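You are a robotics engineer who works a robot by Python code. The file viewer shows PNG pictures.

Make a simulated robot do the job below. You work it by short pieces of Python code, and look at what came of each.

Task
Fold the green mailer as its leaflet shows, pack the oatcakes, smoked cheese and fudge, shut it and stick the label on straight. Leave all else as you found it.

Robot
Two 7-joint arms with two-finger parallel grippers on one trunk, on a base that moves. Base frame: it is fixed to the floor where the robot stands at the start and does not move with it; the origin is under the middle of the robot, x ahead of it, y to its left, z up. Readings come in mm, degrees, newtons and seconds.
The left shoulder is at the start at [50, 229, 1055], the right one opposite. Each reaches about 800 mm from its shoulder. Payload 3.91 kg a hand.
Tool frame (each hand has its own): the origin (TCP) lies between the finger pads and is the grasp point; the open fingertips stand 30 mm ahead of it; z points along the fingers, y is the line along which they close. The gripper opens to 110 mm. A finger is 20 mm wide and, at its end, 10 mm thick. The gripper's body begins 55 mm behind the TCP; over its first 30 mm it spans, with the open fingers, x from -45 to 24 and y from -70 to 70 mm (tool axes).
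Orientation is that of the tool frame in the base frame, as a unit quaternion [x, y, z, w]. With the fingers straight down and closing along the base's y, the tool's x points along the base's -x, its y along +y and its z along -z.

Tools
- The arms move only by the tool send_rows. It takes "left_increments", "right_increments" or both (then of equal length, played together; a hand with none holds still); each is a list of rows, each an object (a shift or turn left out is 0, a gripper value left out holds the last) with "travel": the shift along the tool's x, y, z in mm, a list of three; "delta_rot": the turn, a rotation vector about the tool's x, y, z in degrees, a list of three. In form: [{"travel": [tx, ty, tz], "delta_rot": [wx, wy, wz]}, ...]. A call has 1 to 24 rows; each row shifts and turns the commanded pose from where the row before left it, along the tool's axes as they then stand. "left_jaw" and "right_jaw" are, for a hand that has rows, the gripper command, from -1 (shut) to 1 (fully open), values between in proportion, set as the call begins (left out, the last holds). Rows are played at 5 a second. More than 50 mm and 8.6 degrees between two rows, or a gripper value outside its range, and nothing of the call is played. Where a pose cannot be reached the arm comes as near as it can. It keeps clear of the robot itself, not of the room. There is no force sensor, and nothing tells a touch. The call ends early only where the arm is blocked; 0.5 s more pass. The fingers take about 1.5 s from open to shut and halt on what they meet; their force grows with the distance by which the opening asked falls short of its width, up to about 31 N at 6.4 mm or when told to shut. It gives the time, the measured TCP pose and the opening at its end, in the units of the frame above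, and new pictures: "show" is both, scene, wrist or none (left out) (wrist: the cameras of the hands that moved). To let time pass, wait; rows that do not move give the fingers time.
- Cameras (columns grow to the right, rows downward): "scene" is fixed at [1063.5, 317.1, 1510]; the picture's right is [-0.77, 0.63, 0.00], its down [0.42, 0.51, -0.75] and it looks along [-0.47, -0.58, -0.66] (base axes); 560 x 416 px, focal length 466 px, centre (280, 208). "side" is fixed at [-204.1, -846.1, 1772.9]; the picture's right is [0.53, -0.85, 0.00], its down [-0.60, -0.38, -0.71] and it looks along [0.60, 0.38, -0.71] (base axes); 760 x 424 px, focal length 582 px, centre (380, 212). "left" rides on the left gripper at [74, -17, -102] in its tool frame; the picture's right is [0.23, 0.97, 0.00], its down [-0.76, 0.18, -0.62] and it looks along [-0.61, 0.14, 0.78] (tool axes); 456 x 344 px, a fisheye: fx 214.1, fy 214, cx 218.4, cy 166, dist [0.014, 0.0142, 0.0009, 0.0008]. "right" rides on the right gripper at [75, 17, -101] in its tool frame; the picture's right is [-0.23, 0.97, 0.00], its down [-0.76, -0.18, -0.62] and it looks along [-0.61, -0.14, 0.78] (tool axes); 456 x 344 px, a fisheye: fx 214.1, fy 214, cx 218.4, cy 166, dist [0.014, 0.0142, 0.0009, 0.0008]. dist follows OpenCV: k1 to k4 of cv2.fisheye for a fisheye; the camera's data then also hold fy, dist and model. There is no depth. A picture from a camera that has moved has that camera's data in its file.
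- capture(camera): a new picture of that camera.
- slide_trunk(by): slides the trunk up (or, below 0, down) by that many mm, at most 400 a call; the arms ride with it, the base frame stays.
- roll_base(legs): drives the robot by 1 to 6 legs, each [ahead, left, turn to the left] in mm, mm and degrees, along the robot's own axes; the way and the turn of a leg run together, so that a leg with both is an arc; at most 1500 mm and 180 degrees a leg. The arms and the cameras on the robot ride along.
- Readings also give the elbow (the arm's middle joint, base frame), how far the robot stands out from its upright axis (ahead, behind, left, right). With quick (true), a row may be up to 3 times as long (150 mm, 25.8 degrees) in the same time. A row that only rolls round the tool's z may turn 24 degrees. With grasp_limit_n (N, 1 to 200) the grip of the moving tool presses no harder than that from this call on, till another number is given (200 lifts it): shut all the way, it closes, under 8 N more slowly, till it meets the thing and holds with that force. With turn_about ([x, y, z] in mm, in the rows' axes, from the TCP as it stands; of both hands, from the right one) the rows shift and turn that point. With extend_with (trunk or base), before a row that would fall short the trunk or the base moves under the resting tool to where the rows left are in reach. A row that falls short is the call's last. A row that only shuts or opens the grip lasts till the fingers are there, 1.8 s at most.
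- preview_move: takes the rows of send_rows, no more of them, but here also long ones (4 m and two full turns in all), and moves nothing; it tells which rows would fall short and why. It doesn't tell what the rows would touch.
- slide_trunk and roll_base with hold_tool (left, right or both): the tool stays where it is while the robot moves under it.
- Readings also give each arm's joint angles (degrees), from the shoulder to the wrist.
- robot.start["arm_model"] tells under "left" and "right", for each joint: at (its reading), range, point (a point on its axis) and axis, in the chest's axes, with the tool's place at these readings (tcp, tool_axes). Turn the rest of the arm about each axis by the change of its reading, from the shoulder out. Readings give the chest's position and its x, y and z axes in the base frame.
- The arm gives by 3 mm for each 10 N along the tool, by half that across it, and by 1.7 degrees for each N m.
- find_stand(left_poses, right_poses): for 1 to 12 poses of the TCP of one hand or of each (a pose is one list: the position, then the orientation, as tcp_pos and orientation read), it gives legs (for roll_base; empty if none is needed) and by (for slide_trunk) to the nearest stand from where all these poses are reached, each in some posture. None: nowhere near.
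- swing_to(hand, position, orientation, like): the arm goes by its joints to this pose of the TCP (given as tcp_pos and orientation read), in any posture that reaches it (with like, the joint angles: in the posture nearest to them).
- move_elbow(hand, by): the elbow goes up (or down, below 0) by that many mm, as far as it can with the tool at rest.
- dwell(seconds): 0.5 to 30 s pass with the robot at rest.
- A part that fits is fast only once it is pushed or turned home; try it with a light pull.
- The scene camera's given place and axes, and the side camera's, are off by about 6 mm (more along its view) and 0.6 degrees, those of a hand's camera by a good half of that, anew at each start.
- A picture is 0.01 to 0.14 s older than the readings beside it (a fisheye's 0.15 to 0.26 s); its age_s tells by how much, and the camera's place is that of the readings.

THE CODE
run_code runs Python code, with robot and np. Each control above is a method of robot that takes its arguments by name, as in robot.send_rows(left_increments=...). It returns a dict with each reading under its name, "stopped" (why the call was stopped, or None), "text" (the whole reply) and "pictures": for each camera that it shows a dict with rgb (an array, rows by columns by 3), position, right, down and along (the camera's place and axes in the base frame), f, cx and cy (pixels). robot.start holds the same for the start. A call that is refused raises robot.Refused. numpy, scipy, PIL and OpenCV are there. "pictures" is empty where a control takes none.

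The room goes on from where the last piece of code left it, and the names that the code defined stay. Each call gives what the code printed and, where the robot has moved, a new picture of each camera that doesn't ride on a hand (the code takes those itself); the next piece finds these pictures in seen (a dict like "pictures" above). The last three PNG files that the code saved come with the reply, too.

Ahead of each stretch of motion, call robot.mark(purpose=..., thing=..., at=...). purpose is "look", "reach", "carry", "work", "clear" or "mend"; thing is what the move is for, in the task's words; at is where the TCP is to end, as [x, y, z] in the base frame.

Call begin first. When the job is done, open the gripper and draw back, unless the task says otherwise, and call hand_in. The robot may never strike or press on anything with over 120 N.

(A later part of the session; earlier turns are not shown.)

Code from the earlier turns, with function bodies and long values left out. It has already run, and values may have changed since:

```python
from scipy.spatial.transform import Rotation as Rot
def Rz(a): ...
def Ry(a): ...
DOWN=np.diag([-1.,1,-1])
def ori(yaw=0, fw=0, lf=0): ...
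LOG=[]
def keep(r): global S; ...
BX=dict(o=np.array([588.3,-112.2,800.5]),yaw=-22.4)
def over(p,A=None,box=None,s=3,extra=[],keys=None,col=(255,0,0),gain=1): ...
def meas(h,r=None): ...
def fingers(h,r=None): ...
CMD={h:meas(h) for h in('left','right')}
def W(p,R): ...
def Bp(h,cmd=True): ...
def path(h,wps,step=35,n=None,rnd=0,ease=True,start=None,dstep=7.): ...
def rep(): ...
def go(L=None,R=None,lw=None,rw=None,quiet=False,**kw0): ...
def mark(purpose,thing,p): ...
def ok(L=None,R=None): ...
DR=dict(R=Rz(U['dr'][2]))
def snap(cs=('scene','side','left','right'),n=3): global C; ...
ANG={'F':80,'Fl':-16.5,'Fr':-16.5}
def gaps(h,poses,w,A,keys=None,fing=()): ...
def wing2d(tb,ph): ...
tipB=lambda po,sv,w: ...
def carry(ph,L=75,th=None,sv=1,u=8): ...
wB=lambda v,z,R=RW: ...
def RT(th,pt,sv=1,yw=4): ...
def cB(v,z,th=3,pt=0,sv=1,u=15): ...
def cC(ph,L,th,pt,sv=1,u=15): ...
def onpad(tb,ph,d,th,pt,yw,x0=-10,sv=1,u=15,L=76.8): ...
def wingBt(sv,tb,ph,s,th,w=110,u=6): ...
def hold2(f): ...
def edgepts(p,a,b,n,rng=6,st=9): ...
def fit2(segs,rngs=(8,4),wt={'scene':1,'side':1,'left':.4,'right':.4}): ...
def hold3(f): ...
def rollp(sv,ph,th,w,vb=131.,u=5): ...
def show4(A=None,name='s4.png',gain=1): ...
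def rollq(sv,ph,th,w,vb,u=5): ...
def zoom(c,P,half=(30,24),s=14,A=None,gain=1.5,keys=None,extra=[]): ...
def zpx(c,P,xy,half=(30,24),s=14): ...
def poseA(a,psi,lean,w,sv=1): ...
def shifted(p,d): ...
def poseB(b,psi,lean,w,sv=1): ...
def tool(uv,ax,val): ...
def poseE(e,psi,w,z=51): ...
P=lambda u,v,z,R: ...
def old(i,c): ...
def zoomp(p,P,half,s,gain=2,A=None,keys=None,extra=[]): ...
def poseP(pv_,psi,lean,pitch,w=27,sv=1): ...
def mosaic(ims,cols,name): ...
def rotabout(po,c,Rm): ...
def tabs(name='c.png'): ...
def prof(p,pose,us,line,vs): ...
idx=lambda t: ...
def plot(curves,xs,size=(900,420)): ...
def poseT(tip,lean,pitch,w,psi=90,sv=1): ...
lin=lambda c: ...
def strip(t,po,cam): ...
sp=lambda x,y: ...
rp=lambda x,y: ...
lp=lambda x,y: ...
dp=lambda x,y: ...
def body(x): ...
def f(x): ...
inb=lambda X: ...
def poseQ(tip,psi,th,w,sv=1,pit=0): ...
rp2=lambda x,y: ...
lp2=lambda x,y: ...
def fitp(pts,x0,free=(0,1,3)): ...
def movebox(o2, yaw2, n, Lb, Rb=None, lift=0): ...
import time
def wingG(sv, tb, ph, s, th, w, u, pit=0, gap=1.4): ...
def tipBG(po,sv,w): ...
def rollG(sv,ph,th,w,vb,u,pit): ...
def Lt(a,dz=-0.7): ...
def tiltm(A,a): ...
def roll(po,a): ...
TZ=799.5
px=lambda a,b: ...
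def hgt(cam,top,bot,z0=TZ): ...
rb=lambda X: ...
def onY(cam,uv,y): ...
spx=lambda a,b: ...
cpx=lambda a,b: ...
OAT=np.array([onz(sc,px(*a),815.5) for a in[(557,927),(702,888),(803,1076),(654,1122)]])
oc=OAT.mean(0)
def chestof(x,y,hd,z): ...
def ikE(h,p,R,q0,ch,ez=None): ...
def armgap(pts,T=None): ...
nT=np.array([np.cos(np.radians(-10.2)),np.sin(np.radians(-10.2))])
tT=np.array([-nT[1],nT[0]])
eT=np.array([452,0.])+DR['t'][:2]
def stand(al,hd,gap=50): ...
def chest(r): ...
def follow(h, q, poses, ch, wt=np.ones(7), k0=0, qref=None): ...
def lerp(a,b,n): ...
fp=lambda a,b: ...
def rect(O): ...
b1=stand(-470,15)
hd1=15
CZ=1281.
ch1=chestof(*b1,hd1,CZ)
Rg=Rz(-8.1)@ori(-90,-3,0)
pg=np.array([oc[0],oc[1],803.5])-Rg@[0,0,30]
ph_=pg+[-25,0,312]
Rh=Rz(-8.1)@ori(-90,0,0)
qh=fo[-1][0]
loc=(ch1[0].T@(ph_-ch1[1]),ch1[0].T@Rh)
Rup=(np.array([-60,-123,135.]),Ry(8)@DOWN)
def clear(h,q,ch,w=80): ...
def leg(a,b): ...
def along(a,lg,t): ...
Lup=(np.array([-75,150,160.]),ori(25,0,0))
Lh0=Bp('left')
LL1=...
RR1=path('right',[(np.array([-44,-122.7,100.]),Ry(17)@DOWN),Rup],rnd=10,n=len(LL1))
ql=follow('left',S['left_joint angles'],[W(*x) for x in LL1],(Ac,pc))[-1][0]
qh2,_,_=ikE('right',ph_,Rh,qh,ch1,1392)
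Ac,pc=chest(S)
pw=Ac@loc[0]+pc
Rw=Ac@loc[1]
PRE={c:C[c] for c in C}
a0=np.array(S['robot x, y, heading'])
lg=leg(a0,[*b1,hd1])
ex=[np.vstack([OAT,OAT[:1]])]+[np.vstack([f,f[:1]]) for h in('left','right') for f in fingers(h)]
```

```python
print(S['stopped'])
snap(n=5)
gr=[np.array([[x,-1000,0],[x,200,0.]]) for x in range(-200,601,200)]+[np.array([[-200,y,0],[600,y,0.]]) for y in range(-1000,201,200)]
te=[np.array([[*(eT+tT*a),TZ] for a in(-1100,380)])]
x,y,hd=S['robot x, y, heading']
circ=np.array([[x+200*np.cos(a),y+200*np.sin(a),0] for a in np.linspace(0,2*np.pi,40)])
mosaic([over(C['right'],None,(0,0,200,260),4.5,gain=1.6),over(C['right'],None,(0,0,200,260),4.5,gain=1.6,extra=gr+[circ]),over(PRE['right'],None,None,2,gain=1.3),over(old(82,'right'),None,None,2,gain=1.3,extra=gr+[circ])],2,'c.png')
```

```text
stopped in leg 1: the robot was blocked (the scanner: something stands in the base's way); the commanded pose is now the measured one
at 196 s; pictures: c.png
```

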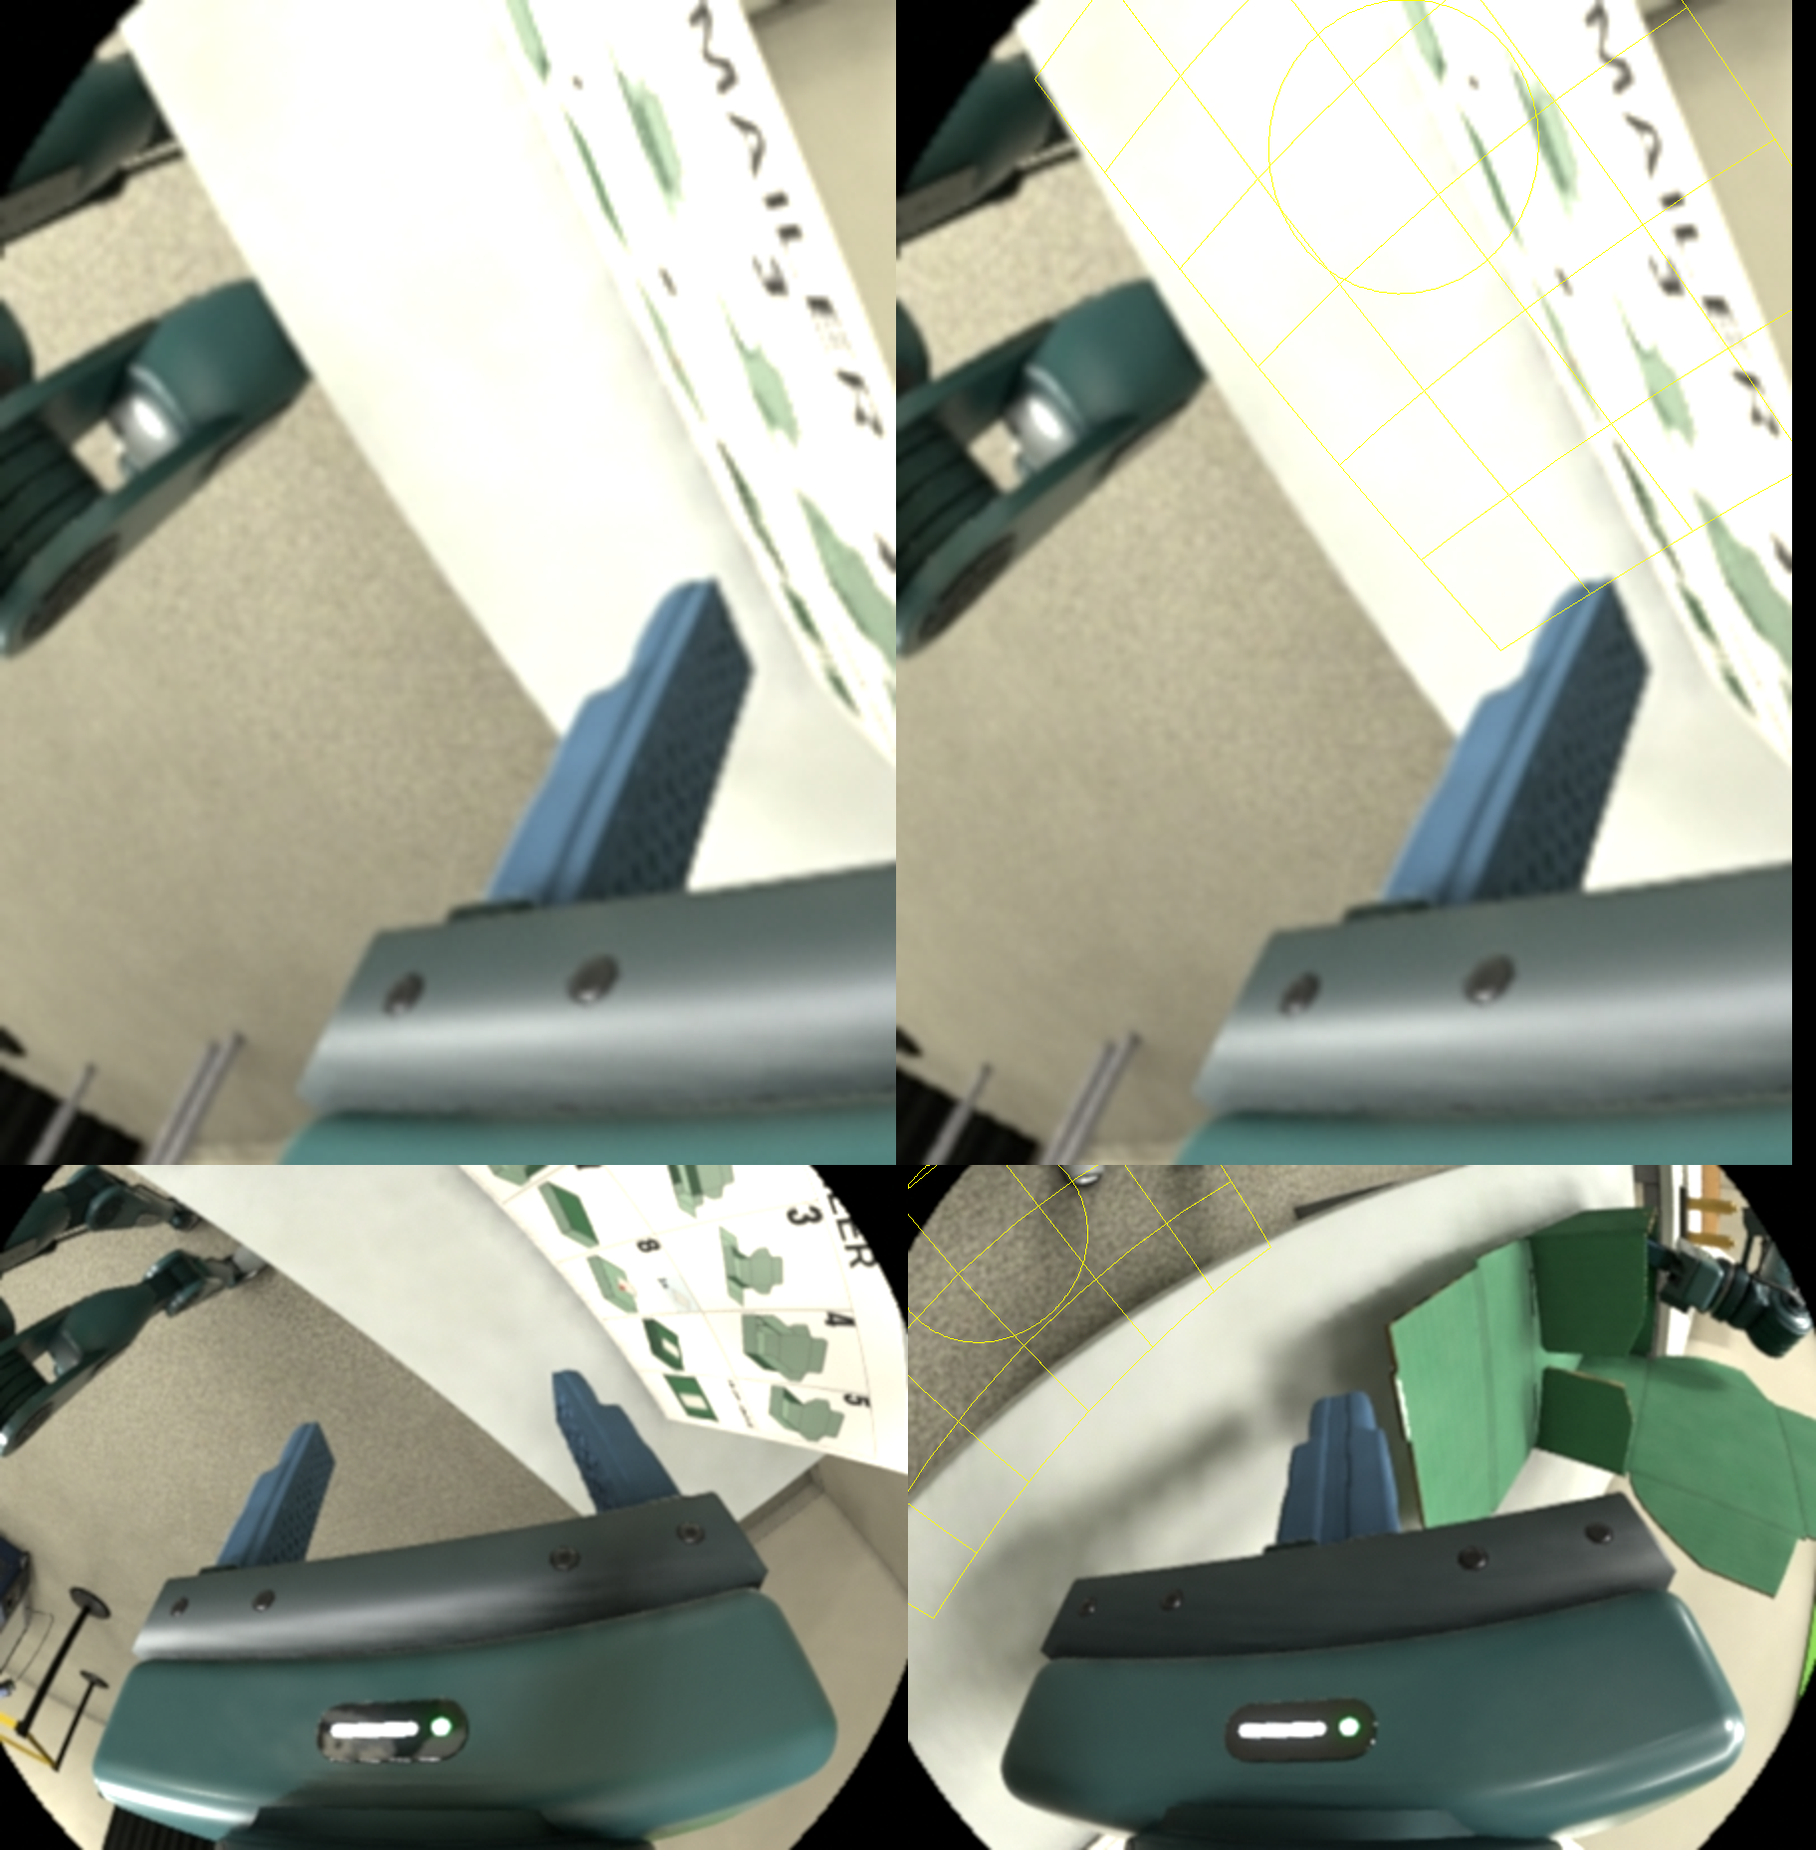

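```python
print(robot.start.keys())
def pose7(p,R): return [float(a) for a in p]+[float(a) for a in Rot.from_matrix(R).as_quat()]
def here(): 
    a=np.array(S['robot x, y, heading'],float); a[2]=np.degrees(np.arctan2(S['chest axes'][0][1],S['chest axes'][0][0])); return a
def fs(**kw):
    r=robot.find_stand(**kw); a=here()
    if not r or r.get('legs') is None: print('none',r and r['text'][:200]); return
    for l in r['legs']: a=along(a,l,1)
    print(r['legs'],r['by'],'-> stand',np.round(a,1),'edge dist',round(-(a[:2]-eT)@nT,1),'rel',round(a[2]+10.2,1)); return r
r=fs(right_poses=[pose7(pg,Rg)]); print(r and r['text'])
for dx in(-30,20,40,60,80,100,130):
    print(dx,end=' '); fs(right_poses=[pose7(pg+np.r_[nT*dx,0],Rg)])
for dx in(0,40,80):
    print('both',dx,end=' '); fs(right_poses=[pose7(pg+np.r_[nT*dx+tT*100,0],Rg)],left_poses=[pose7(pg+np.r_[nT*dx+tT*550,0],Rz(80)@DOWN)])
```

```text
dict_keys(['stopped', 'text', 'time', 'left_tcp_pos', 'left_orientation', 'left_gripper_width', 'left_joint angles', 'left_elbow', 'right_tcp_pos', 'right_orientation', 'right_gripper_width', 'right_joint angles', 'right_elbow', 'trunk travel left (down, up)', 'robot x, y, heading', 'stands out', 'chest position', 'chest axes', 'pictures', 'arm_model'])
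[[0.0, -75.0, 0.0], [0.0, 0.0, 15.0]] -200.0 -> stand [ 198.4 -388.    20.9] edge dist 183.3 rel 31.1
legs: [[0.0, -75.0, 0.0], [0.0, 0.0, 15.0]]
by: -200.0
-30 [[0.0, -75.0, 0.0], [0.0, 0.0, 15.0]] -200.0 -> stand [ 198.4 -388.    20.9] edge dist 183.3 rel 31.1
20 [[0.0, -75.0, 0.0], [0.0, 0.0, 15.0]] -200.0 -> stand [ 198.4 -388.    20.9] edge dist 183.3 rel 31.1
40 [[-75.0, -300.0, 0.0], [0.0, 0.0, 60.0]] -200.0 -> stand [ 146.7 -619.5   65.9] edge dist 193.1 rel 76.1
60 [[-75.0, -300.0, 0.0], [0.0, 0.0, 60.0]] -200.0 -> stand [ 146.7 -619.5   65.9] edge dist 193.1 rel 76.1
80 [[-75.0, -300.0, 0.0], [0.0, 0.0, 60.0]] -200.0 -> stand [ 146.7 -619.5   65.9] edge dist 193.1 rel 76.1
100 [[-75.0, -300.0, 0.0], [0.0, 0.0, 60.0]] -200.0 -> stand [ 146.7 -619.5   65.9] edge dist 193.1 rel 76.1
130 none legs: None
by: None
both 0 [[75.0, 0.0, 0.0], [0.0, 0.0, -15.0]] -200.0 -> stand [ 265.3 -305.7   -9.1] edge dist 131.9 rel 1.1
both 40 none legs: None
by: None
both 80 none legs: None
by: None
at 196 s; pictures: scene, side
```

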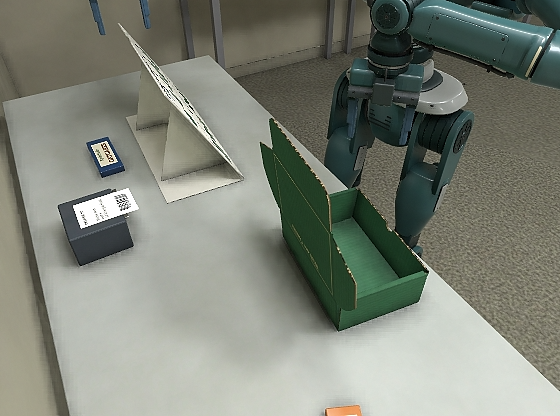

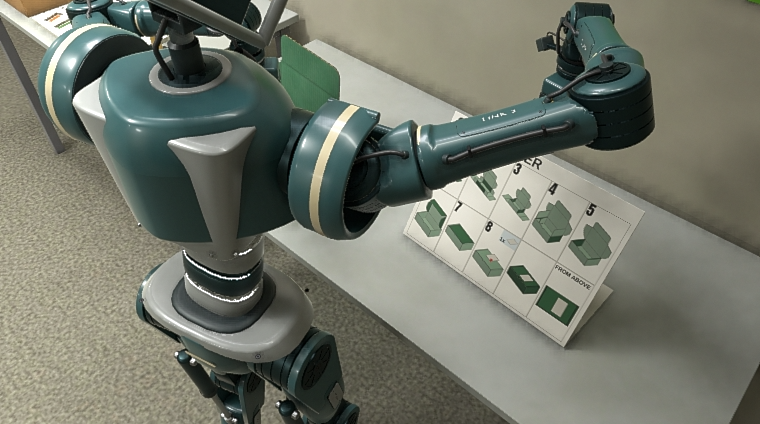

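```python
def probeposes(x,y,hd,cz):
    ch=chestof(x,y,hd,cz); out={}
    for h,sg in(('left',1),('right',-1)):
        P_=[]
        for az,el in((0,10),(80,10),(35,55)):
            d=Rz(hd+sg*az)@Ry(-el)@np.array([1.,0,0]); sh=ch[0]@np.array([50,sg*229,0.])+ch[1]
            R=Rz(hd+sg*az)@Ry(-el)@Ry(-90)@DOWN
            P_.append(pose7(sh+d*PR,R))
        out[h+'_poses']=P_
    return out
a=here()
t0=time.time()
for PR in(760,775,785,795):
    print(PR,end=' '); fs(**probeposes(*a,1281))
print(time.time()-t0)
```

```text
760 [] 0.0 -> stand [ 190.7 -313.4    5.9] edge dist 204.0 rel 16.1
775 none legs: None
by: None
785 none legs: None
by: None
795 none legs: None
by: None
1.3886322975158691
at 196 s; pictures: scene, side
```

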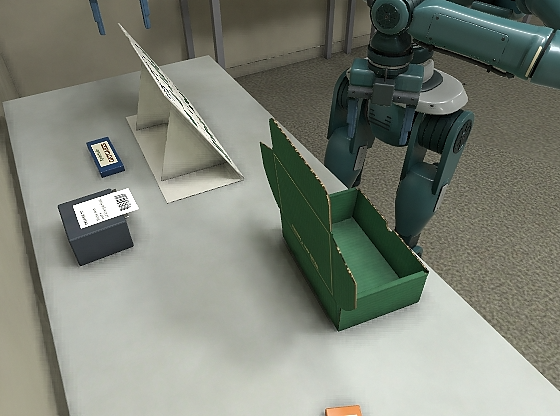

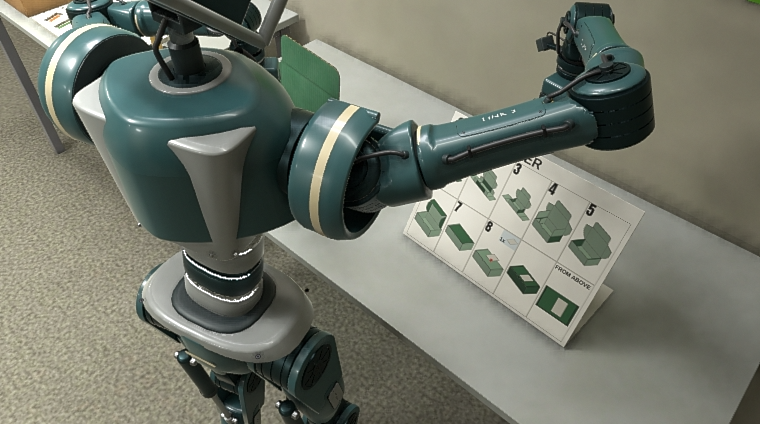

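```python
PR=760; a=here(); res={}
t0=time.time()
for dh in(-15,0,15,30,45,60):
    row=[]
    cand=sorted([(round(-((a[:2]+Rz(a[2])[:2,:2]@[i*75,j*75])-eT)@nT),i,j) for i in(-1,0,1) for j in(0,-1,-2,-3,-4)])
    for d,i,j in cand:
        if not 85<d<235: continue
        b=a[:2]+Rz(a[2])[:2,:2]@[i*75,j*75]
        r=robot.find_stand(**probeposes(*b,a[2]+dh,1281))
        if r.get('legs') is None: row.append(f'{d}:no')
        else:
            x=a.copy()
            for l in r['legs']: x=along(x,l,1)
            same=np.abs(x-np.r_[b,a[2]+dh]).max()<2 and r['by']==0
            row.append(f'{d}:OK' if same else f'{d}:({round(-(x[:2]-eT)@nT)},{round(x[2]+10.2)},{r["by"]})')
    print('rel',round(a[2]+dh+10.2),row)
print(time.time()-t0)
```

```text
rel 1 ['90:no', '111:no', '121:no', '132:no', '142:no', '163:no', '183:OK', '193:OK', '204:OK', '214:OK']
rel 16 ['90:no', '111:no', '121:no', '132:no', '142:no', '163:no', '183:no', '193:no', '204:OK', '214:no']
rel 31 ['90:no', '111:no', '121:no', '132:no', '142:no', '163:no', '183:no', '193:no', '204:no', '214:no']
rel 46 ['90:no', '111:no', '121:no', '132:no', '142:no', '163:no', '183:no', '193:no', '204:no', '214:no']
rel 61 ['90:no', '111:no', '121:no', '132:no', '142:no', '163:no', '183:no', '193:no', '204:no', '214:no']
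rel 76 ['90:no', '111:no', '121:no', '132:no', '142:no', '163:no', '183:no', '193:no', '204:no', '214:no']
20.177469491958618
at 196 s; pictures: scene, side
```

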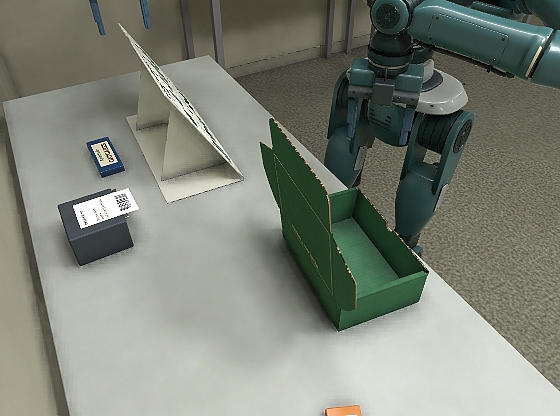

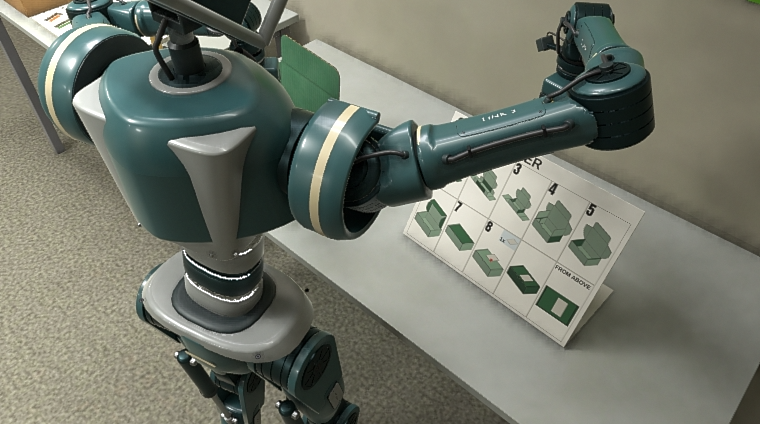

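```python
def probe(cz,dhs,rng=(85,235),I=(-1,0,1),J=(0,-1,-2,-3,-4)):
  a=here()
  for dh in dhs:
    row=[]
    cand=sorted([(round(-((a[:2]+Rz(a[2])[:2,:2]@[i*75,j*75])-eT)@nT),i,j) for i in I for j in J])
    for d,i,j in cand:
        if not rng[0]<d<rng[1]: continue
        b=a[:2]+Rz(a[2])[:2,:2]@[i*75,j*75]
        r=robot.find_stand(**probeposes(*b,a[2]+dh,cz))
        if r.get('legs') is None: row.append(f'{d}:no')
        else:
            x=a.copy()
            for l in r['legs']: x=along(x,l,1)
            same=np.abs(x-np.r_[b,a[2]+dh]).max()<2
            row.append(f'{d}:OK{r["by"]:.0f}' if same else f'{d}:({round(-(x[:2]-eT)@nT)},{round(x[2]+10.2)},{r["by"]})')
    print(cz,'rel',round(a[2]+dh+10.2),row)
probe(1181,(-15,0,15,30,45,60)); probe(1081,(-15,0,15,30,45,60))
probe(1281,(0,15,30,45,60),(210,300))
```

```text
1181 rel 1 ['90:no', '111:no', '121:no', '132:OK-100', '142:OK-100', '163:OK-100', '183:OK0', '193:OK0', '204:(132,1,-100.0)', '214:(142,1,-100.0)']
1181 rel 16 ['90:no', '111:no', '121:no', '132:no', '142:no', '163:no', '183:OK-100', '193:OK-100', '204:OK0', '214:OK-100']
1181 rel 31 ['90:no', '111:no', '121:no', '132:no', '142:no', '163:no', '183:no', '193:no', '204:no', '214:OK-100']
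1181 rel 46 ['90:no', '111:no', '121:no', '132:no', '142:no', '163:no', '183:no', '193:no', '204:no', '214:no']
1181 rel 61 ['90:no', '111:no', '121:no', '132:no', '142:no', '163:no', '183:no', '193:no', '204:no', '214:no']
1181 rel 76 ['90:no', '111:no', '121:no', '132:no', '142:no', '163:no', '183:no', '193:no', '204:OK-100', '214:OK-100']
1081 rel 1 ['90:no', '111:no', '121:OK-200', '132:OK-100', '142:OK-100', '163:OK-100', '183:OK-100', '193:(121,1,-200.0)', '204:(132,1,-100.0)', '214:(142,1,-100.0)']
1081 rel 16 ['90:no', '111:no', '121:no', '132:no', '142:no', '163:OK-200', '183:OK-100', '193:OK-100', '204:(132,1,-100.0)', '214:(142,1,-100.0)']
1081 rel 31 ['90:no', '111:no', '121:no', '132:no', '142:no', '163:no', '183:OK-200', '193:OK-200', '204:OK-200', '214:OK-100']
1081 rel 46 ['90:no', '111:no', '121:no', '132:no', '142:no', '163:no', '183:no', '193:no', '204:OK-200', '214:OK-200']
1081 rel 61 ['90:no', '111:no', '121:no', '132:no', '142:no', '163:no', '183:no', '193:no', '204:no', '214:no']
1081 rel 76 ['90:no', '111:no', '121:no', '132:no', '142:no', '163:no', '183:no', '193:OK-200', '204:OK-100', '214:OK-100']
1281 rel 16 ['214:no', '235:OK0', '255:OK0', '276:(204,16,0.0)']
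1281 rel 31 ['214:no', '235:no', '255:OK0', '276:OK0']
1281 rel 46 ['214:no', '235:no', '255:no', '276:OK0']
1281 rel 61 ['214:no', '235:no', '255:no', '276:no']
1281 rel 76 ['214:no', '235:no', '255:OK0', '276:(246,76,0.0)']
at 196 s; pictures: scene, side
```

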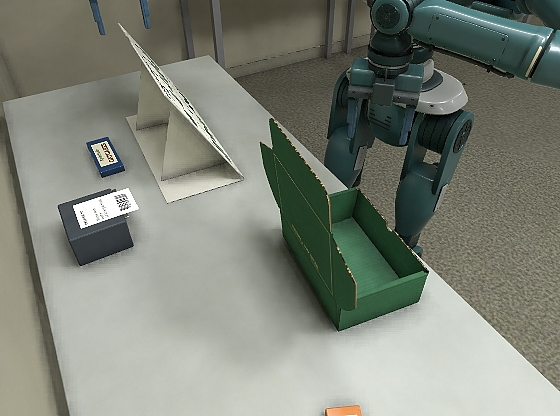

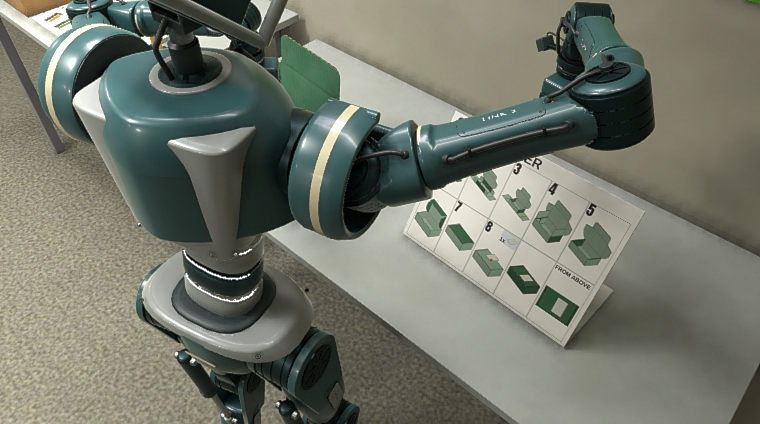

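```python
def stand2(al,rel,d): return np.r_[eT+al*tT-d*nT,rel-10.2]
print('now al',(here()[:2]-eT)@tT)
for cz,rel,d in((1181,1,120),(1181,16,166),(1181,31,202),(1181,76,191),(1281,76,238),(1081,31,170)):
  for al in((-400,-460,-520,-580) if rel<60 else(-560,-620,-680,-740)):
    x=stand2(al,rel,d); ch=chestof(*x,cz); out=[]
    for ez in(1150,1180,1210,1300):
        q,e,pts=ikE('right',pg,Rg,np.array([95,40+rel*.6,-130,60,-60,50,-60.]),ch,ez); out.append((round(e),round(pts[3][2]),armgap(pts)))
    print(cz,rel,al,np.round(x),'D',round(np.linalg.norm(pts[5]-pts[1])),out,np.round(q))
```

```text
now al -350.9503908521727
1181 1 -400 [ 265. -377.   -9.] D 579 [(0, 1150, -17), (0, 1176, -4), (0, 1176, -4), (1, 1177, -4)] [  92.   15. -146.   45.  -42.   59.  -78.]
1181 1 -460 [ 254. -436.   -9.] D 581 [(0, 1150, -15), (0, 1174, -3), (0, 1174, -3), (1, 1175, -3)] [  92.    8. -146.   44.  -41.   60.  -72.]
1181 1 -520 [ 243. -495.   -9.] D 589 [(0, 1150, -15), (0, 1163, -8), (0, 1164, -8), (1, 1165, -7)] [  90.    1. -146.   38.  -39.   62.  -68.]
1181 1 -580 [ 233. -554.   -9.] D 603 [(0, 1137, -23), (0, 1138, -22), (1, 1139, -22), (1, 1142, -20)] [  86.   -8. -146.   27.  -38.   66.  -67.]
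1181 16 -400 [ 219. -368.    6.] D 570 [(0, 1150, -17), (0, 1180, -1), (0, 1184, 1), (0, 1185, 1)] [  94.   34. -146.   50.  -46.   58.  -77.]
1181 16 -460 [ 209. -427.    6.] D 569 [(0, 1150, -15), (0, 1180, 2), (0, 1185, 4), (0, 1185, 4)] [  94.   28. -146.   50.  -45.   57.  -71.]
1181 16 -520 [ 198. -487.    6.] D 575 [(0, 1150, -12), (0, 1180, 3), (0, 1180, 3), (0, 1180, 3)] [  93.   20. -146.   47.  -43.   58.  -67.]
1181 16 -580 [ 188. -546.    6.] D 587 [(0, 1150, -12), (0, 1166, -4), (0, 1166, -4), (1, 1167, -4)] [  91.   12. -146.   40.  -40.   61.  -64.]
1181 31 -400 [ 184. -362.   21.] D 560 [(0, 1150, -17), (0, 1180, -1), (0, 1188, 3), (0, 1188, 3)] [  97.   56. -146.   55.  -51.   57.  -77.]
1181 31 -460 [ 173. -421.   21.] D 556 [(0, 1150, -14), (0, 1180, 2), (0, 1192, 8), (0, 1192, 8)] [  98.   50. -146.   57.  -51.   56.  -70.]
1181 31 -520 [ 163. -480.   21.] D 558 [(0, 1150, -11), (0, 1180, 5), (0, 1192, 11), (0, 1192, 11)] [  97.   42. -146.   56.  -49.   56.  -65.]
1181 31 -580 [ 152. -539.   21.] D 567 [(0, 1150, -8), (0, 1180, 6), (0, 1186, 9), (0, 1187, 9)] [  95.   34. -146.   51.  -45.   57.  -61.]
1181 76 -560 [ 166. -521.   66.] D 481 [(0, 1150, -9), (0, 1180, 8), (0, 1210, 24), (0, 1278, 57)] [ -12.  113.  -77.   84.   -1.   31. -100.]
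1181 76 -620 [ 156. -581.   66.] D 476 [(0, 1150, -2), (0, 1180, 16), (0, 1210, 32), (0, 1281, 59)] [-28. 116. -60.  85.  -0.  30. -93.]
1181 76 -680 [ 145. -640.   66.] D 478 [(0, 1150, 6), (0, 1180, 24), (0, 1210, 39), (0, 1280, 59)] [-40. 120. -46.  85.   0.  31. -86.]
1181 76 -740 [ 135. -699.   66.] D 488 [(0, 1150, 15), (0, 1180, 32), (0, 1210, 45), (0, 1274, 56)] [-50. 124. -35.  82.   1.  33. -79.]
1281 76 -560 [ 120. -513.   66.] D 563 [(0, 1150, -17), (0, 1180, 1), (0, 1210, 17), (0, 1255, 41)] [  63.   87. -146.   53.  -13.   39.  -94.]
1281 76 -620 [ 110. -572.   66.] D 559 [(0, 1150, -14), (0, 1180, 4), (0, 1210, 21), (0, 1254, 42)] [  72.   85. -146.   55.  -27.   39.  -79.]
1281 76 -680 [  99. -631.   66.] D 561 [(0, 1150, -9), (0, 1180, 9), (0, 1210, 25), (0, 1249, 42)] [  76.   80. -146.   54.  -32.   41.  -71.]
1281 76 -740 [  88. -690.   66.] D 569 [(0, 1150, -6), (0, 1180, 12), (0, 1210, 28), (0, 1241, 39)] [  76.   73. -146.   50.  -32.   43.  -66.]
1081 31 -400 [ 215. -368.   21.] D 509 [(0, 1131, -25), (0, 1131, -25), (0, 1131, -25), (0, 1131, -25)] [ 121.   68. -146.   75.  -70.   70.  -64.]
1081 31 -460 [ 205. -427.   21.] D 505 [(0, 1144, -13), (0, 1144, -13), (0, 1144, -13), (0, 1144, -13)] [ 119.   60. -146.   76.  -66.   67.  -58.]
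1081 31 -520 [ 194. -486.   21.] D 507 [(0, 1150, -6), (0, 1154, -4), (0, 1154, -4), (0, 1154, -4)] [ 116.   52. -146.   75.  -61.   65.  -53.]
1081 31 -580 [ 184. -545.   21.] D 517 [(0, 1150, -2), (0, 1160, 3), (0, 1160, 3), (0, 1160, 3)] [ 114.   42. -146.   72.  -55.   63.  -50.]
at 196 s; pictures: none, as the robot has not moved
```

```python
Pr=meas('right'); a0=here()
def need(rel,cz):
    a_,b_=(172,215) if cz>1200 else (125,200); return a_*abs(np.cos(np.radians(rel)))+b_*abs(np.sin(np.radians(rel)))
def sim(rel,al,d,cz=1181,verbose=False):
    q=np.array(S['right_joint angles'],float)
    for z in np.linspace(1281,cz,5)[1:]: q=follow('right',q,[Pr],chestof(*a0,z))[0][0]
    x1=stand2(al,rel,d); lg=leg(a0,x1); mg=[]
    for t in np.linspace(0,1,17)[1:]:
        x=along(a0,lg,t); q,pts,e=follow('right',q,[Pr],chestof(*x,cz))[0]; mg.append(-(x[:2]-eT)@nT-need(x[2]+10.2,cz))
    ch=chestof(*x1,cz); hov=(pg+[-8,2,290],Rh)
    fo=follow('right',q,lerp(Pr,hov,5)+lerp(hov,(pg,Rg),14),ch)
    print(rel,al,d,'room',round(min(mg)),'q after drive',np.round(q),'elbow',np.round(pts[3]),'-> grasp',np.round(fo[-1][0]),np.round(fo[-1][1][3]),'gap',armgap(fo[-1][1]),'D',round(np.linalg.norm(fo[-1][1][5]-fo[-1][1][1])))
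    return lg,x1
for rel,d in((50,238),(60,238),(70,230),(76,205)):
    for al in(-520,-580,-640,-700): sim(rel,al,d)
for rel,d in((76,250),(85,238)):
    for al in(-580,-640,-700): sim(rel,al,d,1281)
print([round(need(r,1181)) for r in(1,16,31,46,61,76)],[round(need(r,1281)) for r in(1,16,31,46,61,76)])
```

```text
50 -520 238 room 4 q after drive [ 168.   94. -134.  100.  -88.  115.  -25.] elbow [ 520. -848. 1171.] -> grasp [ 103.   73. -146.   61.  -60.   58.  -66.] [ 580. -776. 1188.] gap 8 D 546
50 -580 238 room 4 q after drive [ 164.   82. -143.   98.  -79.  110.  -19.] elbow [ 521. -891. 1231.] -> grasp [ 100.   65. -144.   60.  -58.   57.  -60.] [ 587. -799. 1189.] gap 11 D 548
50 -640 238 room 4 q after drive [ 155.   69. -143.   94.  -70.   99.  -16.] elbow [ 525. -913. 1284.] -> grasp [  96.   58. -140.   56.  -56.   58.  -56.] [ 591. -818. 1183.] gap 11 D 557
50 -700 238 room 4 q after drive [ 146.   58. -140.   88.  -64.   92.  -15.] elbow [ 529. -921. 1317.] -> grasp [  91.   49. -136.   49.  -54.   61.  -54.] [ 589. -832. 1171.] gap 6 D 572
60 -520 238 room 2 q after drive [112. 107. -75. 103. -88. 115. -28.] elbow [ 520. -832. 1158.] -> grasp [  74.   93. -109.   66.  -72.   62.  -64.] [ 573. -783. 1174.] gap 0 D 533
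60 -580 238 room 2 q after drive [ 147.  100. -108.  103.  -90.  115.  -19.] elbow [ 551. -852. 1149.] -> grasp [ 102.   86. -137.   67.  -72.   61.  -57.] [ 583. -814. 1174.] gap 4 D 531
60 -640 238 room 2 q after drive [ 169.   92. -138.  101.  -86.  115.  -12.] elbow [ 560. -890. 1181.] -> grasp [ 106.   76. -147.   65.  -63.   57.  -54.] [ 598. -826. 1188.] gap 16 D 536
60 -700 238 room 2 q after drive [ 162.   78. -144.   96.  -76.  106.   -9.] elbow [ 557. -925. 1249.] -> grasp [ 100.   66. -144.   60.  -57.   57.  -51.] [ 604. -837. 1189.] gap 19 D 547
70 -520 230 room -1 q after drive [ 86. 130. -60. 106. -79. 115. -34.] elbow [ 482. -831. 1204.] -> grasp [  96.  112. -124.   70.  -81.   65.  -65.] [ 564. -779. 1159.] gap -9 D 522
70 -580 230 room -1 q after drive [ 89. 120. -60. 107. -80. 115. -23.] elbow [ 517. -866. 1194.] -> grasp [  85.  104. -119.   73.  -76.   61.  -58.] [ 583. -809. 1176.] gap 5 D 515
70 -640 230 room -1 q after drive [118. 106. -79. 106. -87. 115. -13.] elbow [ 569. -870. 1154.] -> grasp [  80.   97. -114.   72.  -75.   61.  -51.] [ 595. -838. 1176.] gap 11 D 516
70 -700 230 room -1 q after drive [ 155.   98. -116.  103.  -90.  115.   -6.] elbow [ 592. -883. 1152.] -> grasp [ 114.   89. -147.   70.  -74.   61.  -46.] [ 606. -860. 1173.] gap 14 D 523
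76 -520 205 room -19 q after drive [ 87. 143. -60. 111. -77. 115. -35.] elbow [ 477. -825. 1203.] -> grasp [ 106.  129. -120.   77.  -95.   74.  -64.] [ 549. -787. 1121.] gap -31 D 501
76 -580 205 room -19 q after drive [ 87. 134. -59. 113. -76. 115. -24.] elbow [ 512. -867. 1203.] -> grasp [ 100.  121. -122.   80.  -90.   69.  -55.] [ 572. -827. 1145.] gap -11 D 492
76 -640 205 room -19 q after drive [ 88. 123. -58. 113. -76. 115. -13.] elbow [ 551. -896. 1198.] -> grasp [  91.  111. -121.   81.  -83.   63.  -48.] [ 599. -853. 1169.] gap 10 D 489
76 -700 205 room -19 q after drive [113. 107. -74. 110. -83. 115.  -3.] elbow [ 603. -893. 1157.] -> grasp [  83.  102. -116.   80.  -79.   60.  -42.] [ 618. -873. 1178.] gap 22 D 494
76 -580 250 room -21 q after drive [113. 132. -85. 109. -98. 115. -32.] elbow [ 485. -841. 1208.] -> grasp [ 148.  122. -147.   49. -106.   71.  -71.] [ 550. -752. 1140.] gap -19 D 572
76 -640 250 room -19 q after drive [119. 123. -92. 109. -98. 115. -23.] elbow [ 515. -871. 1205.] -> grasp [ 161.  125. -147.   50. -118.   77.  -67.] [ 545. -780. 1116.] gap -27 D 569
76 -700 250 room -17 q after drive [ 132.  116. -105.  107. -100.  115.  -16.] elbow [ 542. -891. 1199.] -> grasp [  72.   75. -145.   48.  -27.   44.  -73.] [ 617. -746. 1238.] gap 35 D 574
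85 -580 238 room -23 q after drive [108. 146. -78. 111. -97. 115. -36.] elbow [ 472. -822. 1210.] -> grasp [ 135.  133. -128.   51. -112.   74.  -75.] [ 544. -735. 1129.] gap -28 D 567
85 -640 238 room -20 q after drive [110. 138. -82. 112. -97. 115. -26.] elbow [ 501. -860. 1209.] -> grasp [ 137.  128. -138.   54. -107.   71.  -66.] [ 554. -778. 1138.] gap -22 D 561
85 -700 238 room -18 q after drive [114. 129. -87. 111. -97. 115. -18.] elbow [ 531. -887. 1207.] -> grasp [ 143.  123. -147.   54. -105.   70.  -59.] [ 565. -811. 1143.] gap -12 D 561
[128, 175, 210, 231, 236, 224] [176, 225, 258, 274, 271, 250]
at 196 s; pictures: none, as the robot has not moved
```

```python
def need(rel,cz=1181): return 130*abs(np.cos(np.radians(rel)))+181*abs(np.sin(np.radians(rel)))
H1=(np.array([oc[0]-6,oc[1]+2,1143.]),Rh); ch0=chest(S)
f1=follow('right',S['right_joint angles'],lerp(Pr,H1,6),ch0); q1=f1[-1][0]; print(np.round(q1),f1[-1][1][3],f1[-1][2])
H2=(H1[0]-[0,0,100],Rh); print('after trunk',clear('right',q1,chestof(*a0,1181),84))
def sim(rel,al,d,cz=1181):
    q=q1.copy(); x1=stand2(al,rel,d); lg=leg(a0,x1); mg=[]; gp=[]
    for t in np.linspace(0,1,17)[1:]:
        x=along(a0,lg,t); q,pts,e=follow('right',q,[H2],chestof(*x,cz))[0]; mg.append(-(x[:2]-eT)@nT-need(x[2]+10.2,cz)); gp.append(armgap(pts))
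    ch=chestof(*x1,cz)
    fo=follow('right',q,lerp(H2,(pg,Rg),14),ch)
    best=ikE('right',pg,Rg,fo[-1][0],ch,1300)
    print(rel,al,d,'room',round(min(mg)),'gap',min(gp),'q',np.round(q),'elbow',np.round(pts[3]),'-> grasp',np.round(fo[-1][0]),round(fo[-1][1][3][2]),'gap',armgap(fo[-1][1]),'| best',np.round(best[0]),round(best[2][3][2]),armgap(best[2]))
    return lg,x1
for rel,d in((50,224),(60,224),(68,218),(76,210)):
    for al in(-560,-620,-680,-740): sim(rel,al,d)
```

```text
[ 113.   43. -133.   49.  -60.   82.  -79.] [ 508.5 -714.5 1362.6] 2.5421149729252077e-13
after trunk (array([ 805., -714., 1042.]), 'box', 400, 420, 'leaf', 65, 137)
50 -560 224 room 2 gap 115 q [ 147.   82. -145.   80.  -84.   92.  -48.] elbow [ 548. -866. 1218.] -> grasp [ 104.   70. -146.   66.  -63.   57.  -58.] 1192 gap 15 | best [ 104.   70. -146.   66.  -62.   57.  -58.] 1193 15
50 -620 224 room 2 gap 136 q [ 138.   71. -145.   77.  -75.   85.  -44.] elbow [ 561. -885. 1253.] -> grasp [ 100.   62. -143.   63.  -60.   56.  -54.] 1192 gap 18 | best [ 101.   61. -146.   63.  -57.   55.  -54.] 1195 19
50 -680 224 room 2 gap 138 q [ 130.   61. -142.   72.  -68.   81.  -41.] elbow [ 570. -895. 1272.] -> grasp [  95.   54. -139.   58.  -57.   58.  -51.] 1184 gap 16 | best [  98.   52. -146.   58.  -51.   56.  -52.] 1193 20
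50 -740 224 room 2 gap 138 q [ 123.   51. -139.   65.  -62.   79.  -40.] elbow [ 575. -900. 1279.] -> grasp [  91.   45. -135.   48.  -54.   61.  -50.] 1170 gap 9 | best [  94.   42. -146.   49.  -44.   58.  -52.] 1182 14
60 -560 224 room 2 gap 34 q [ 157.  106. -127.   85. -110.  115.  -52.] elbow [ 560. -833. 1109.] -> grasp [ 166.  120. -147.   72. -119.   93.  -60.] 1036 gap -44 | best [ 169.  127. -146.   75. -129.   97.  -64.] 1003 -43
60 -620 224 room 2 gap 53 q [ 157.   97. -140.   84.  -98.  106.  -43.] elbow [ 570. -881. 1153.] -> grasp [ 110.   82. -147.   71.  -71.   59.  -51.] 1184 gap 16 | best [ 109.   82. -146.   71.  -71.   59.  -51.] 1183 15
60 -680 224 room 2 gap 106 q [ 148.   83. -146.   81.  -84.   93.  -38.] elbow [ 580. -910. 1215.] -> grasp [ 105.   72. -146.   67.  -63.   56.  -48.] 1193 gap 24 | best [ 105.   72. -146.   67.  -63.   56.  -48.] 1192 24
60 -740 224 room 2 gap 137 q [ 137.   70. -145.   75.  -73.   85.  -35.] elbow [ 588. -919. 1255.] -> grasp [  99.   62. -143.   61.  -58.   57.  -46.] 1190 gap 24 | best [ 100.   61. -146.   61.  -55.   56.  -47.] 1193 26
68 -560 218 room 1 gap 30 q [ 135.  116. -101.   88. -111.  115.  -55.] elbow [ 561. -818. 1096.] -> grasp [ 139.  122. -134.   76. -111.   87.  -59.] 1058 gap -44 | best [-41. 116. -46.  76.  -1.  36. -96.] 1264 47
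68 -620 218 room 1 gap 11 q [ 148.  111. -115.   89. -111.  115.  -48.] elbow [ 577. -850. 1096.] -> grasp [ 150.  118. -145.   76. -112.   88.  -52.] 1055 gap -44 | best [-50. 121. -36.  76.   0.  36. -90.] 1264 47
68 -680 218 room 1 gap 15 q [ 158.  105. -132.   87. -107.  114.  -40.] elbow [ 590. -886. 1116.] -> grasp [ 131.   95. -147.   75.  -85.   67.  -43.] 1156 gap 22 | best [-58. 126. -27.  74.   1.  37. -83.] 1260 45
68 -740 218 room 1 gap 73 q [ 155.   91. -144.   82.  -93.  101.  -33.] elbow [ 600. -925. 1178.] -> grasp [ 108.   78. -147.   70.  -67.   57.  -42.] 1188 gap 28 | best [ 107.   78. -146.   70.  -68.   58.  -42.] 1187 28
76 -560 210 room 3 gap 34 q [ 117.  127.  -85.   90. -108.  115.  -57.] elbow [ 553. -811. 1105.] -> grasp [ 128.  132. -119.   78. -113.   89.  -63.] 1053 gap -43 | best [ -15.  111.  -74.   78.   -1.   35. -100.] 1268 50
76 -620 210 room 3 gap 18 q [ 125.  121.  -92.   92. -108.  115.  -49.] elbow [ 572. -844. 1099.] -> grasp [ 132.  127. -127.   80. -111.   88.  -54.] 1057 gap -41 | best [-30. 114. -57.  80.  -0.  34. -93.] 1271 52
76 -680 210 room 3 gap -2 q [ 138.  115. -105.   91. -110.  115.  -43.] elbow [ 590. -869. 1094.] -> grasp [ 140.  121. -136.   79. -111.   87.  -47.] 1057 gap -41 | best [-43. 118. -44.  79.   0.  34. -86.] 1270 51
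76 -740 210 room 3 gap -3 q [ 153.  109. -122.   88. -111.  115.  -37.] elbow [ 605. -892. 1099.] -> grasp [ 156.  119. -147.   76. -114.   89.  -43.] 1046 gap -42 | best [ 161.  124. -146.   77. -121.   94.  -46.] 1021 -44
at 196 s; pictures: none, as the robot has not moved
```

```python
def simY(rel,al,d,ez,verbose=False):
    x1=stand2(al,rel,d); ch=chestof(*x1,1181)
    qg,e,pts=ikE('right',pg,Rg,np.array([-20,112,-65,78,0,35,-95.]),ch,ez)
    HV_=(np.array([oc[0]-6,oc[1]+2,1143.]),Rh)
    fo=follow('right',qg,lerp((pg,Rg),HV_,14),ch); qh=fo[-1][0]
    fd=follow('right',qh,lerp(HV_,(pg,Rg),14),ch)
    print(rel,al,d,ez,'grasp',np.round(qg),armgap(pts),'hover',np.round(qh),np.round(fo[-1][1][3]),'down again',np.round(fd[-1][0]),armgap(fd[-1][1]))
    if verbose:
        for t in np.linspace(0,1,9): print('  swing',clear('right',np.array(S['right_joint angles'])*(1-t)+qh*t,chest(S),84))
        lg=leg(a0,x1)
        for t in np.linspace(0,1,9):
            x=along(a0,lg,t); print('  drive',np.round(x),round(-(x[:2]-eT)@nT-need(x[2]+10.2)),clear('right',qh,chestof(*x,1181),84),clear('left',S['left_joint angles'],chestof(*x,1181))[:4])
    return x1,qh,HV_
for rel,d in((68,218),(76,210),(84,198)):
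    for al in(-500,-560,-620):
        for ez in(1240,1300): simY(rel,al,d,ez)
simY(76,-560,210,1255,True)
```

```text
68 -500 218 1240 grasp [ 22. 105. -86.  73. -41.  44. -79.] 34 hover [ 22. 140. -65.  79. -38.  76. -80.] [ 513. -715. 1393.] down again [ 23. 105. -86.  73. -42.  44. -79.] 33
68 -500 218 1300 grasp [ -29.  111.  -59.   73.   -1.   38. -103.] 44 hover [ -10.  147.  -80.   79.    5.   68. -108.] [ 553. -596. 1426.] down again [ -29.  111.  -59.   73.   -1.   38. -103.] 44
68 -560 218 1240 grasp [  5. 104. -65.  76. -46.  44. -69.] 37 hover [ 14. 140. -57.  82. -35.  73. -73.] [ 517. -748. 1403.] down again [  5. 104. -65.  76. -46.  44. -69.] 37
68 -560 218 1300 grasp [-41. 116. -46.  76.  -1.  36. -96.] 47 hover [-11. 147. -70.  82.   1.  66. -98.] [ 546. -648. 1425.] down again [-37. 114. -47.  76.  -6.  36. -93.] 46
68 -620 218 1240 grasp [-21. 105. -37.  76. -46.  44. -61.] 41 hover [  4. 141. -50.  82. -29.  71. -70.] [ 523. -767. 1414.] down again [-22. 106. -37.  76. -45.  43. -62.] 41
68 -620 218 1300 grasp [-50. 121. -36.  76.   0.  36. -90.] 47 hover [-11. 147. -60.  82.  -5.  66. -86.] [ 537. -703. 1425.] down again [-45. 117. -34.  76. -13.  37. -81.] 47
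76 -500 210 1240 grasp [ -47.  111.  -69.   74.   42.   43. -132.] 45 hover [ -32.  142. -108.   80.   43.   78. -136.] [ 624. -482. 1382.] down again [ -48.  111.  -69.   74.   42.   44. -133.] 45
76 -500 210 1300 grasp [   5.  109.  -95.   74.   -1.   37. -106.] 46 hover [   3.  147.  -92.   80.   -2.   67. -107.] [ 552. -596. 1430.] down again [   5.  109.  -95.   74.   -2.   37. -106.] 46
76 -560 210 1240 grasp [ -60.  119.  -59.   78.   49.   44. -131.] 44 hover [ -39.  147. -102.   84.   46.   78. -132.] [ 609. -501. 1377.] down again [ -61.  120.  -59.   78.   50.   44. -131.] 43
76 -560 210 1300 grasp [ -15.  111.  -74.   78.   -1.   35. -100.] 50 hover [  -5.  147.  -85.   84.    2.   66. -103.] [ 555. -622. 1429.] down again [ -14.  111.  -75.   78.   -1.   35. -100.] 50
76 -620 210 1240 grasp [ 33. 107. -90.  80. -53.  44. -61.] 41 hover [ 31. 138. -59.  86. -48.  80. -60.] [ 525. -810. 1374.] down again [ 34. 107. -90.  80. -53.  44. -61.] 41
76 -620 210 1300 grasp [-30. 114. -57.  80.  -0.  34. -93.] 52 hover [ -8. 147. -76.  86.   1.  65. -94.] [ 551. -666. 1427.] down again [-26. 113. -59.  80.  -6.  34. -89.] 52
84 -500 198 1240 grasp [ -15.  105. -104.   74.   42.   43. -136.] 49 hover [ -17.  139. -120.   80.   36.   74. -136.] [ 626. -484. 1398.] down again [ -15.  105. -103.   74.   42.   43. -136.] 49
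84 -500 198 1300 grasp [  35.  113. -127.   74.   -2.   37. -110.] 47 hover [  13.  147. -105.   80.   -6.   67. -109.] [ 565. -587. 1423.] down again [  34.  112. -127.   74.   -0.   37. -111.] 48
84 -560 198 1240 grasp [ -46.  110.  -76.   80.   51.   44. -136.] 48 hover [ -36.  140. -115.   85.   50.   81. -139.] [ 633. -473. 1369.] down again [ -47.  111.  -75.   80.   52.   44. -137.] 48
84 -560 198 1300 grasp [  17.  111. -109.   80.   -1.   34. -104.] 52 hover [   6.  147.  -97.   86.   -3.   65. -103.] [ 563. -617. 1428.] down again [  16.  111. -108.   80.    0.   34. -105.] 53
84 -620 198 1240 grasp [ -59.  118.  -64.   82.   56.   44. -133.] 45 hover [ -42.  146. -108.   88.   51.   81. -133.] [ 608. -493. 1369.] down again [ -60.  118.  -64.   82.   57.   44. -133.] 44
84 -620 198 1300 grasp [ -2. 111. -88.  82.  -1.  32. -97.] 55 hover [ -0. 147. -89.  88.  -0.  64. -97.] [ 561. -647. 1430.] down again [ -1. 111. -88.  82.  -1.  32. -97.] 55
76 -560 210 1255 grasp [ -48.  116.  -62.   78.   35.   39. -123.] 48 hover [ -30.  147.  -97.   84.   35.   73. -125.] [ 596. -532. 1399.] down again [ -49.  116.  -61.   78.   37.   39. -124.] 48
  swing (array([ 704., -675., 1145.]), 'box', 387, 457, 'leaf', 58, 212)
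  swing (array([ 621., -673., 1028.]), 'box', 359, 436, 'leaf', 1, 74)
  swing (array([ 524., -686.,  961.]), 'box', 394, 472, 'leaf', 8, 4)
  swing (array([ 431., -718.,  935.]), 'box', 458, 473, 'leaf', 52, 69)
  swing (array([ 348., -769.,  946.]), 'box', 533, 473, 'leaf', 125, 192)
  swing (array([ 284., -833.,  991.]), 'box', 612, 473, 'leaf', 233, 317)
  swing (array([ 253., -900., 1066.]), 'box', 682, 473, 'leaf', 316, 408)
  swing (array([ 270., -955., 1155.]), 'box', 730, 473, 'leaf', 361, 433)
  swing (array([ 343., -984., 1226.]), 'box', 745, 473, 'leaf', 343, 422)
  drive [ 191. -313.    6.] 29 (array([ 340., -983., 1125.]), 'box', 726, 430, 'leaf', 278, 356) (array([ 508., -109.,  975.]), 'box', 65, 132)
  drive [ 174. -335.   13.] 25 (array([ 410., -979., 1125.]), 'box', 700, 427, 'leaf', 227, 306) (array([461., -91., 975.]), 'box', 65, 180)
  drive [ 160. -358.   21.] 22 (array([ 478., -966., 1125.]), 'box', 670, 422, 'leaf', 184, 262) (array([413., -79., 975.]), 'box', 72, 228)
  drive [ 149. -384.   28.] 18 (array([ 543., -945., 1125.]), 'box', 636, 416, 'leaf', 131, 225) (array([364., -74., 975.]), 'box', 103, 251)
  drive [ 142. -410.   36.] 14 (array([ 606., -915., 1125.]), 'box', 599, 409, 'leaf', 79, 201) (array([314., -75., 975.]), 'box', 142, 274)
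  drive [ 138. -437.   43.] 11 (array([ 664., -877., 1125.]), 'box', 562, 399, 'leaf', 39, 193) (array([265., -82., 975.]), 'box', 185, 300)
  drive [ 138. -464.   51.] 8 (array([ 717., -832., 1125.]), 'box', 523, 386, 'leaf', 36, 200) (array([218., -96., 975.]), 'box', 224, 327)
  drive [ 141. -492.   58.] 5 (array([ 763., -781., 1125.]), 'box', 483, 373, 'leaf', 55, 211) (array([ 172., -116.,  975.]), 'box', 262, 356)
  drive [ 148. -518.   66.] 3 (array([ 802., -724., 1125.]), 'box', 444, 358, 'leaf', 78, 222) (array([ 130., -142.,  975.]), 'box', 300, 385)
at 196 s; pictures: none, as the robot has not moved
```

```python
def bestX(rel,al,d,cz,Rg_,pg_):
    ch=chestof(*stand2(al,rel,d),cz); best=None; q=np.array([100,65,-140,65,-60,57,-50.])
    for ez in(1210,1190,1170,1150,1120,1090):
        q,e,pts=ikE('right',pg_,Rg_,q,ch,ez)
        if e<0.5 and q[1]<100 and q[2]>-143 and q[0]<165 and q[5]<110 and (best is None or armgap(pts)>best[0]): best=(armgap(pts),np.round(q),np.round(pts[3]))
    return best
for rel,d in((55,222),(68,216),(80,202),(90,186)):
    for al in(-680,-740,-800,-860,-920):
        out=[]
        for lf,sh in((0,0),(15,-15)):
            R=Rz(-8.1)@ori(-90,-3,lf); p=np.array([oc[0],oc[1],804.])+Rz(-8.1)@[0,sh,0]-R@[0,0,30]
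            out.append(bestX(rel,al,d,1181,R,p))
        print(rel,al,out)
```

```text
55 -680 [(22, array([  99.,   63., -141.,   64.,  -61.,   57.,  -48.]), array([ 610., -847., 1190.])), (8, array([  90.,   76., -125.,   67.,  -58.,   52.,  -61.]), array([ 585., -908., 1170.]))]
55 -740 [(14, array([  90.,   56., -128.,   56.,  -64.,   61.,  -45.]), array([ 608., -867., 1170.])), (12, array([  90.,   67., -127.,   63.,  -55.,   51.,  -57.]), array([ 594., -924., 1170.]))]
55 -800 [(11, array([  91.,   42., -141.,   44.,  -47.,   61.,  -49.]), array([ 600., -854., 1170.])), (14, array([  91.,   57., -131.,   56.,  -47.,   50.,  -56.]), array([ 597., -928., 1170.]))]
55 -860 [(-25, array([  80.,   29., -130.,   18.,  -47.,   71.,  -53.]), array([ 569., -844., 1120.])), (3, array([  85.,   47., -124.,   45.,  -48.,   54.,  -54.]), array([ 589., -936., 1150.]))]
55 -920 [None, (-23, array([  80.,   32., -126.,   21.,  -38.,   61.,  -59.]), array([ 563., -916., 1120.]))]
68 -680 [(34, array([-34., 100., -11.,  75., -63.,  52., -48.]), array([ 623., -841., 1210.])), (29, array([ 16.,  98., -64.,  75., -44.,  44., -69.]), array([ 603., -879., 1210.]))]
68 -740 [(20, array([  90.,   82., -122.,   70.,  -75.,   62.,  -40.]), array([ 621., -884., 1170.])), (34, array([-35., 100., -13.,  74., -43.,  42., -64.]), array([ 613., -900., 1210.]))]
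68 -800 [(22, array([  90.,   71., -125.,   63.,  -70.,   62.,  -39.]), array([ 625., -889., 1170.])), (21, array([  90.,   82., -125.,   70.,  -61.,   50.,  -50.]), array([ 609., -946., 1170.]))]
68 -860 [(19, array([  91.,   59., -132.,   52.,  -58.,   61.,  -41.]), array([ 620., -882., 1170.])), (24, array([  91.,   72., -127.,   63.,  -55.,   49.,  -49.]), array([ 614., -952., 1170.]))]
68 -920 [(0, array([  86.,   44., -138.,   33.,  -43.,   65.,  -47.]), array([ 596., -867., 1150.])), (21, array([  91.,   60., -135.,   52.,  -43.,   49.,  -51.]), array([ 609., -946., 1170.]))]
80 -680 [None, None]
80 -740 [None, None]
80 -800 [(44, array([-16.,  98., -29.,  75., -62.,  52., -40.]), array([ 644., -870., 1210.])), None]
80 -860 [(30, array([  90.,   84., -123.,   67.,  -73.,   62.,  -34.]), array([ 640., -905., 1170.])), (44, array([-15.,  98., -33.,  74., -44.,  40., -54.]), array([ 633., -930., 1210.]))]
80 -920 [(27, array([  91.,   72., -129.,   56.,  -63.,   61.,  -36.]), array([ 635., -900., 1170.])), (34, array([  91.,   84., -126.,   67.,  -60.,   48.,  -43.]), array([ 628., -968., 1170.]))]
90 -680 [None, None]
90 -740 [None, None]
90 -800 [None, None]
90 -860 [(49, array([ 36., 100., -81.,  76., -63.,  52., -36.]), array([ 653., -881., 1210.])), None]
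90 -920 [(42, array([-23.,  94., -18.,  67., -64.,  56., -33.]), array([ 651., -899., 1190.])), None]
at 196 s; pictures: none, as the robot has not moved
```

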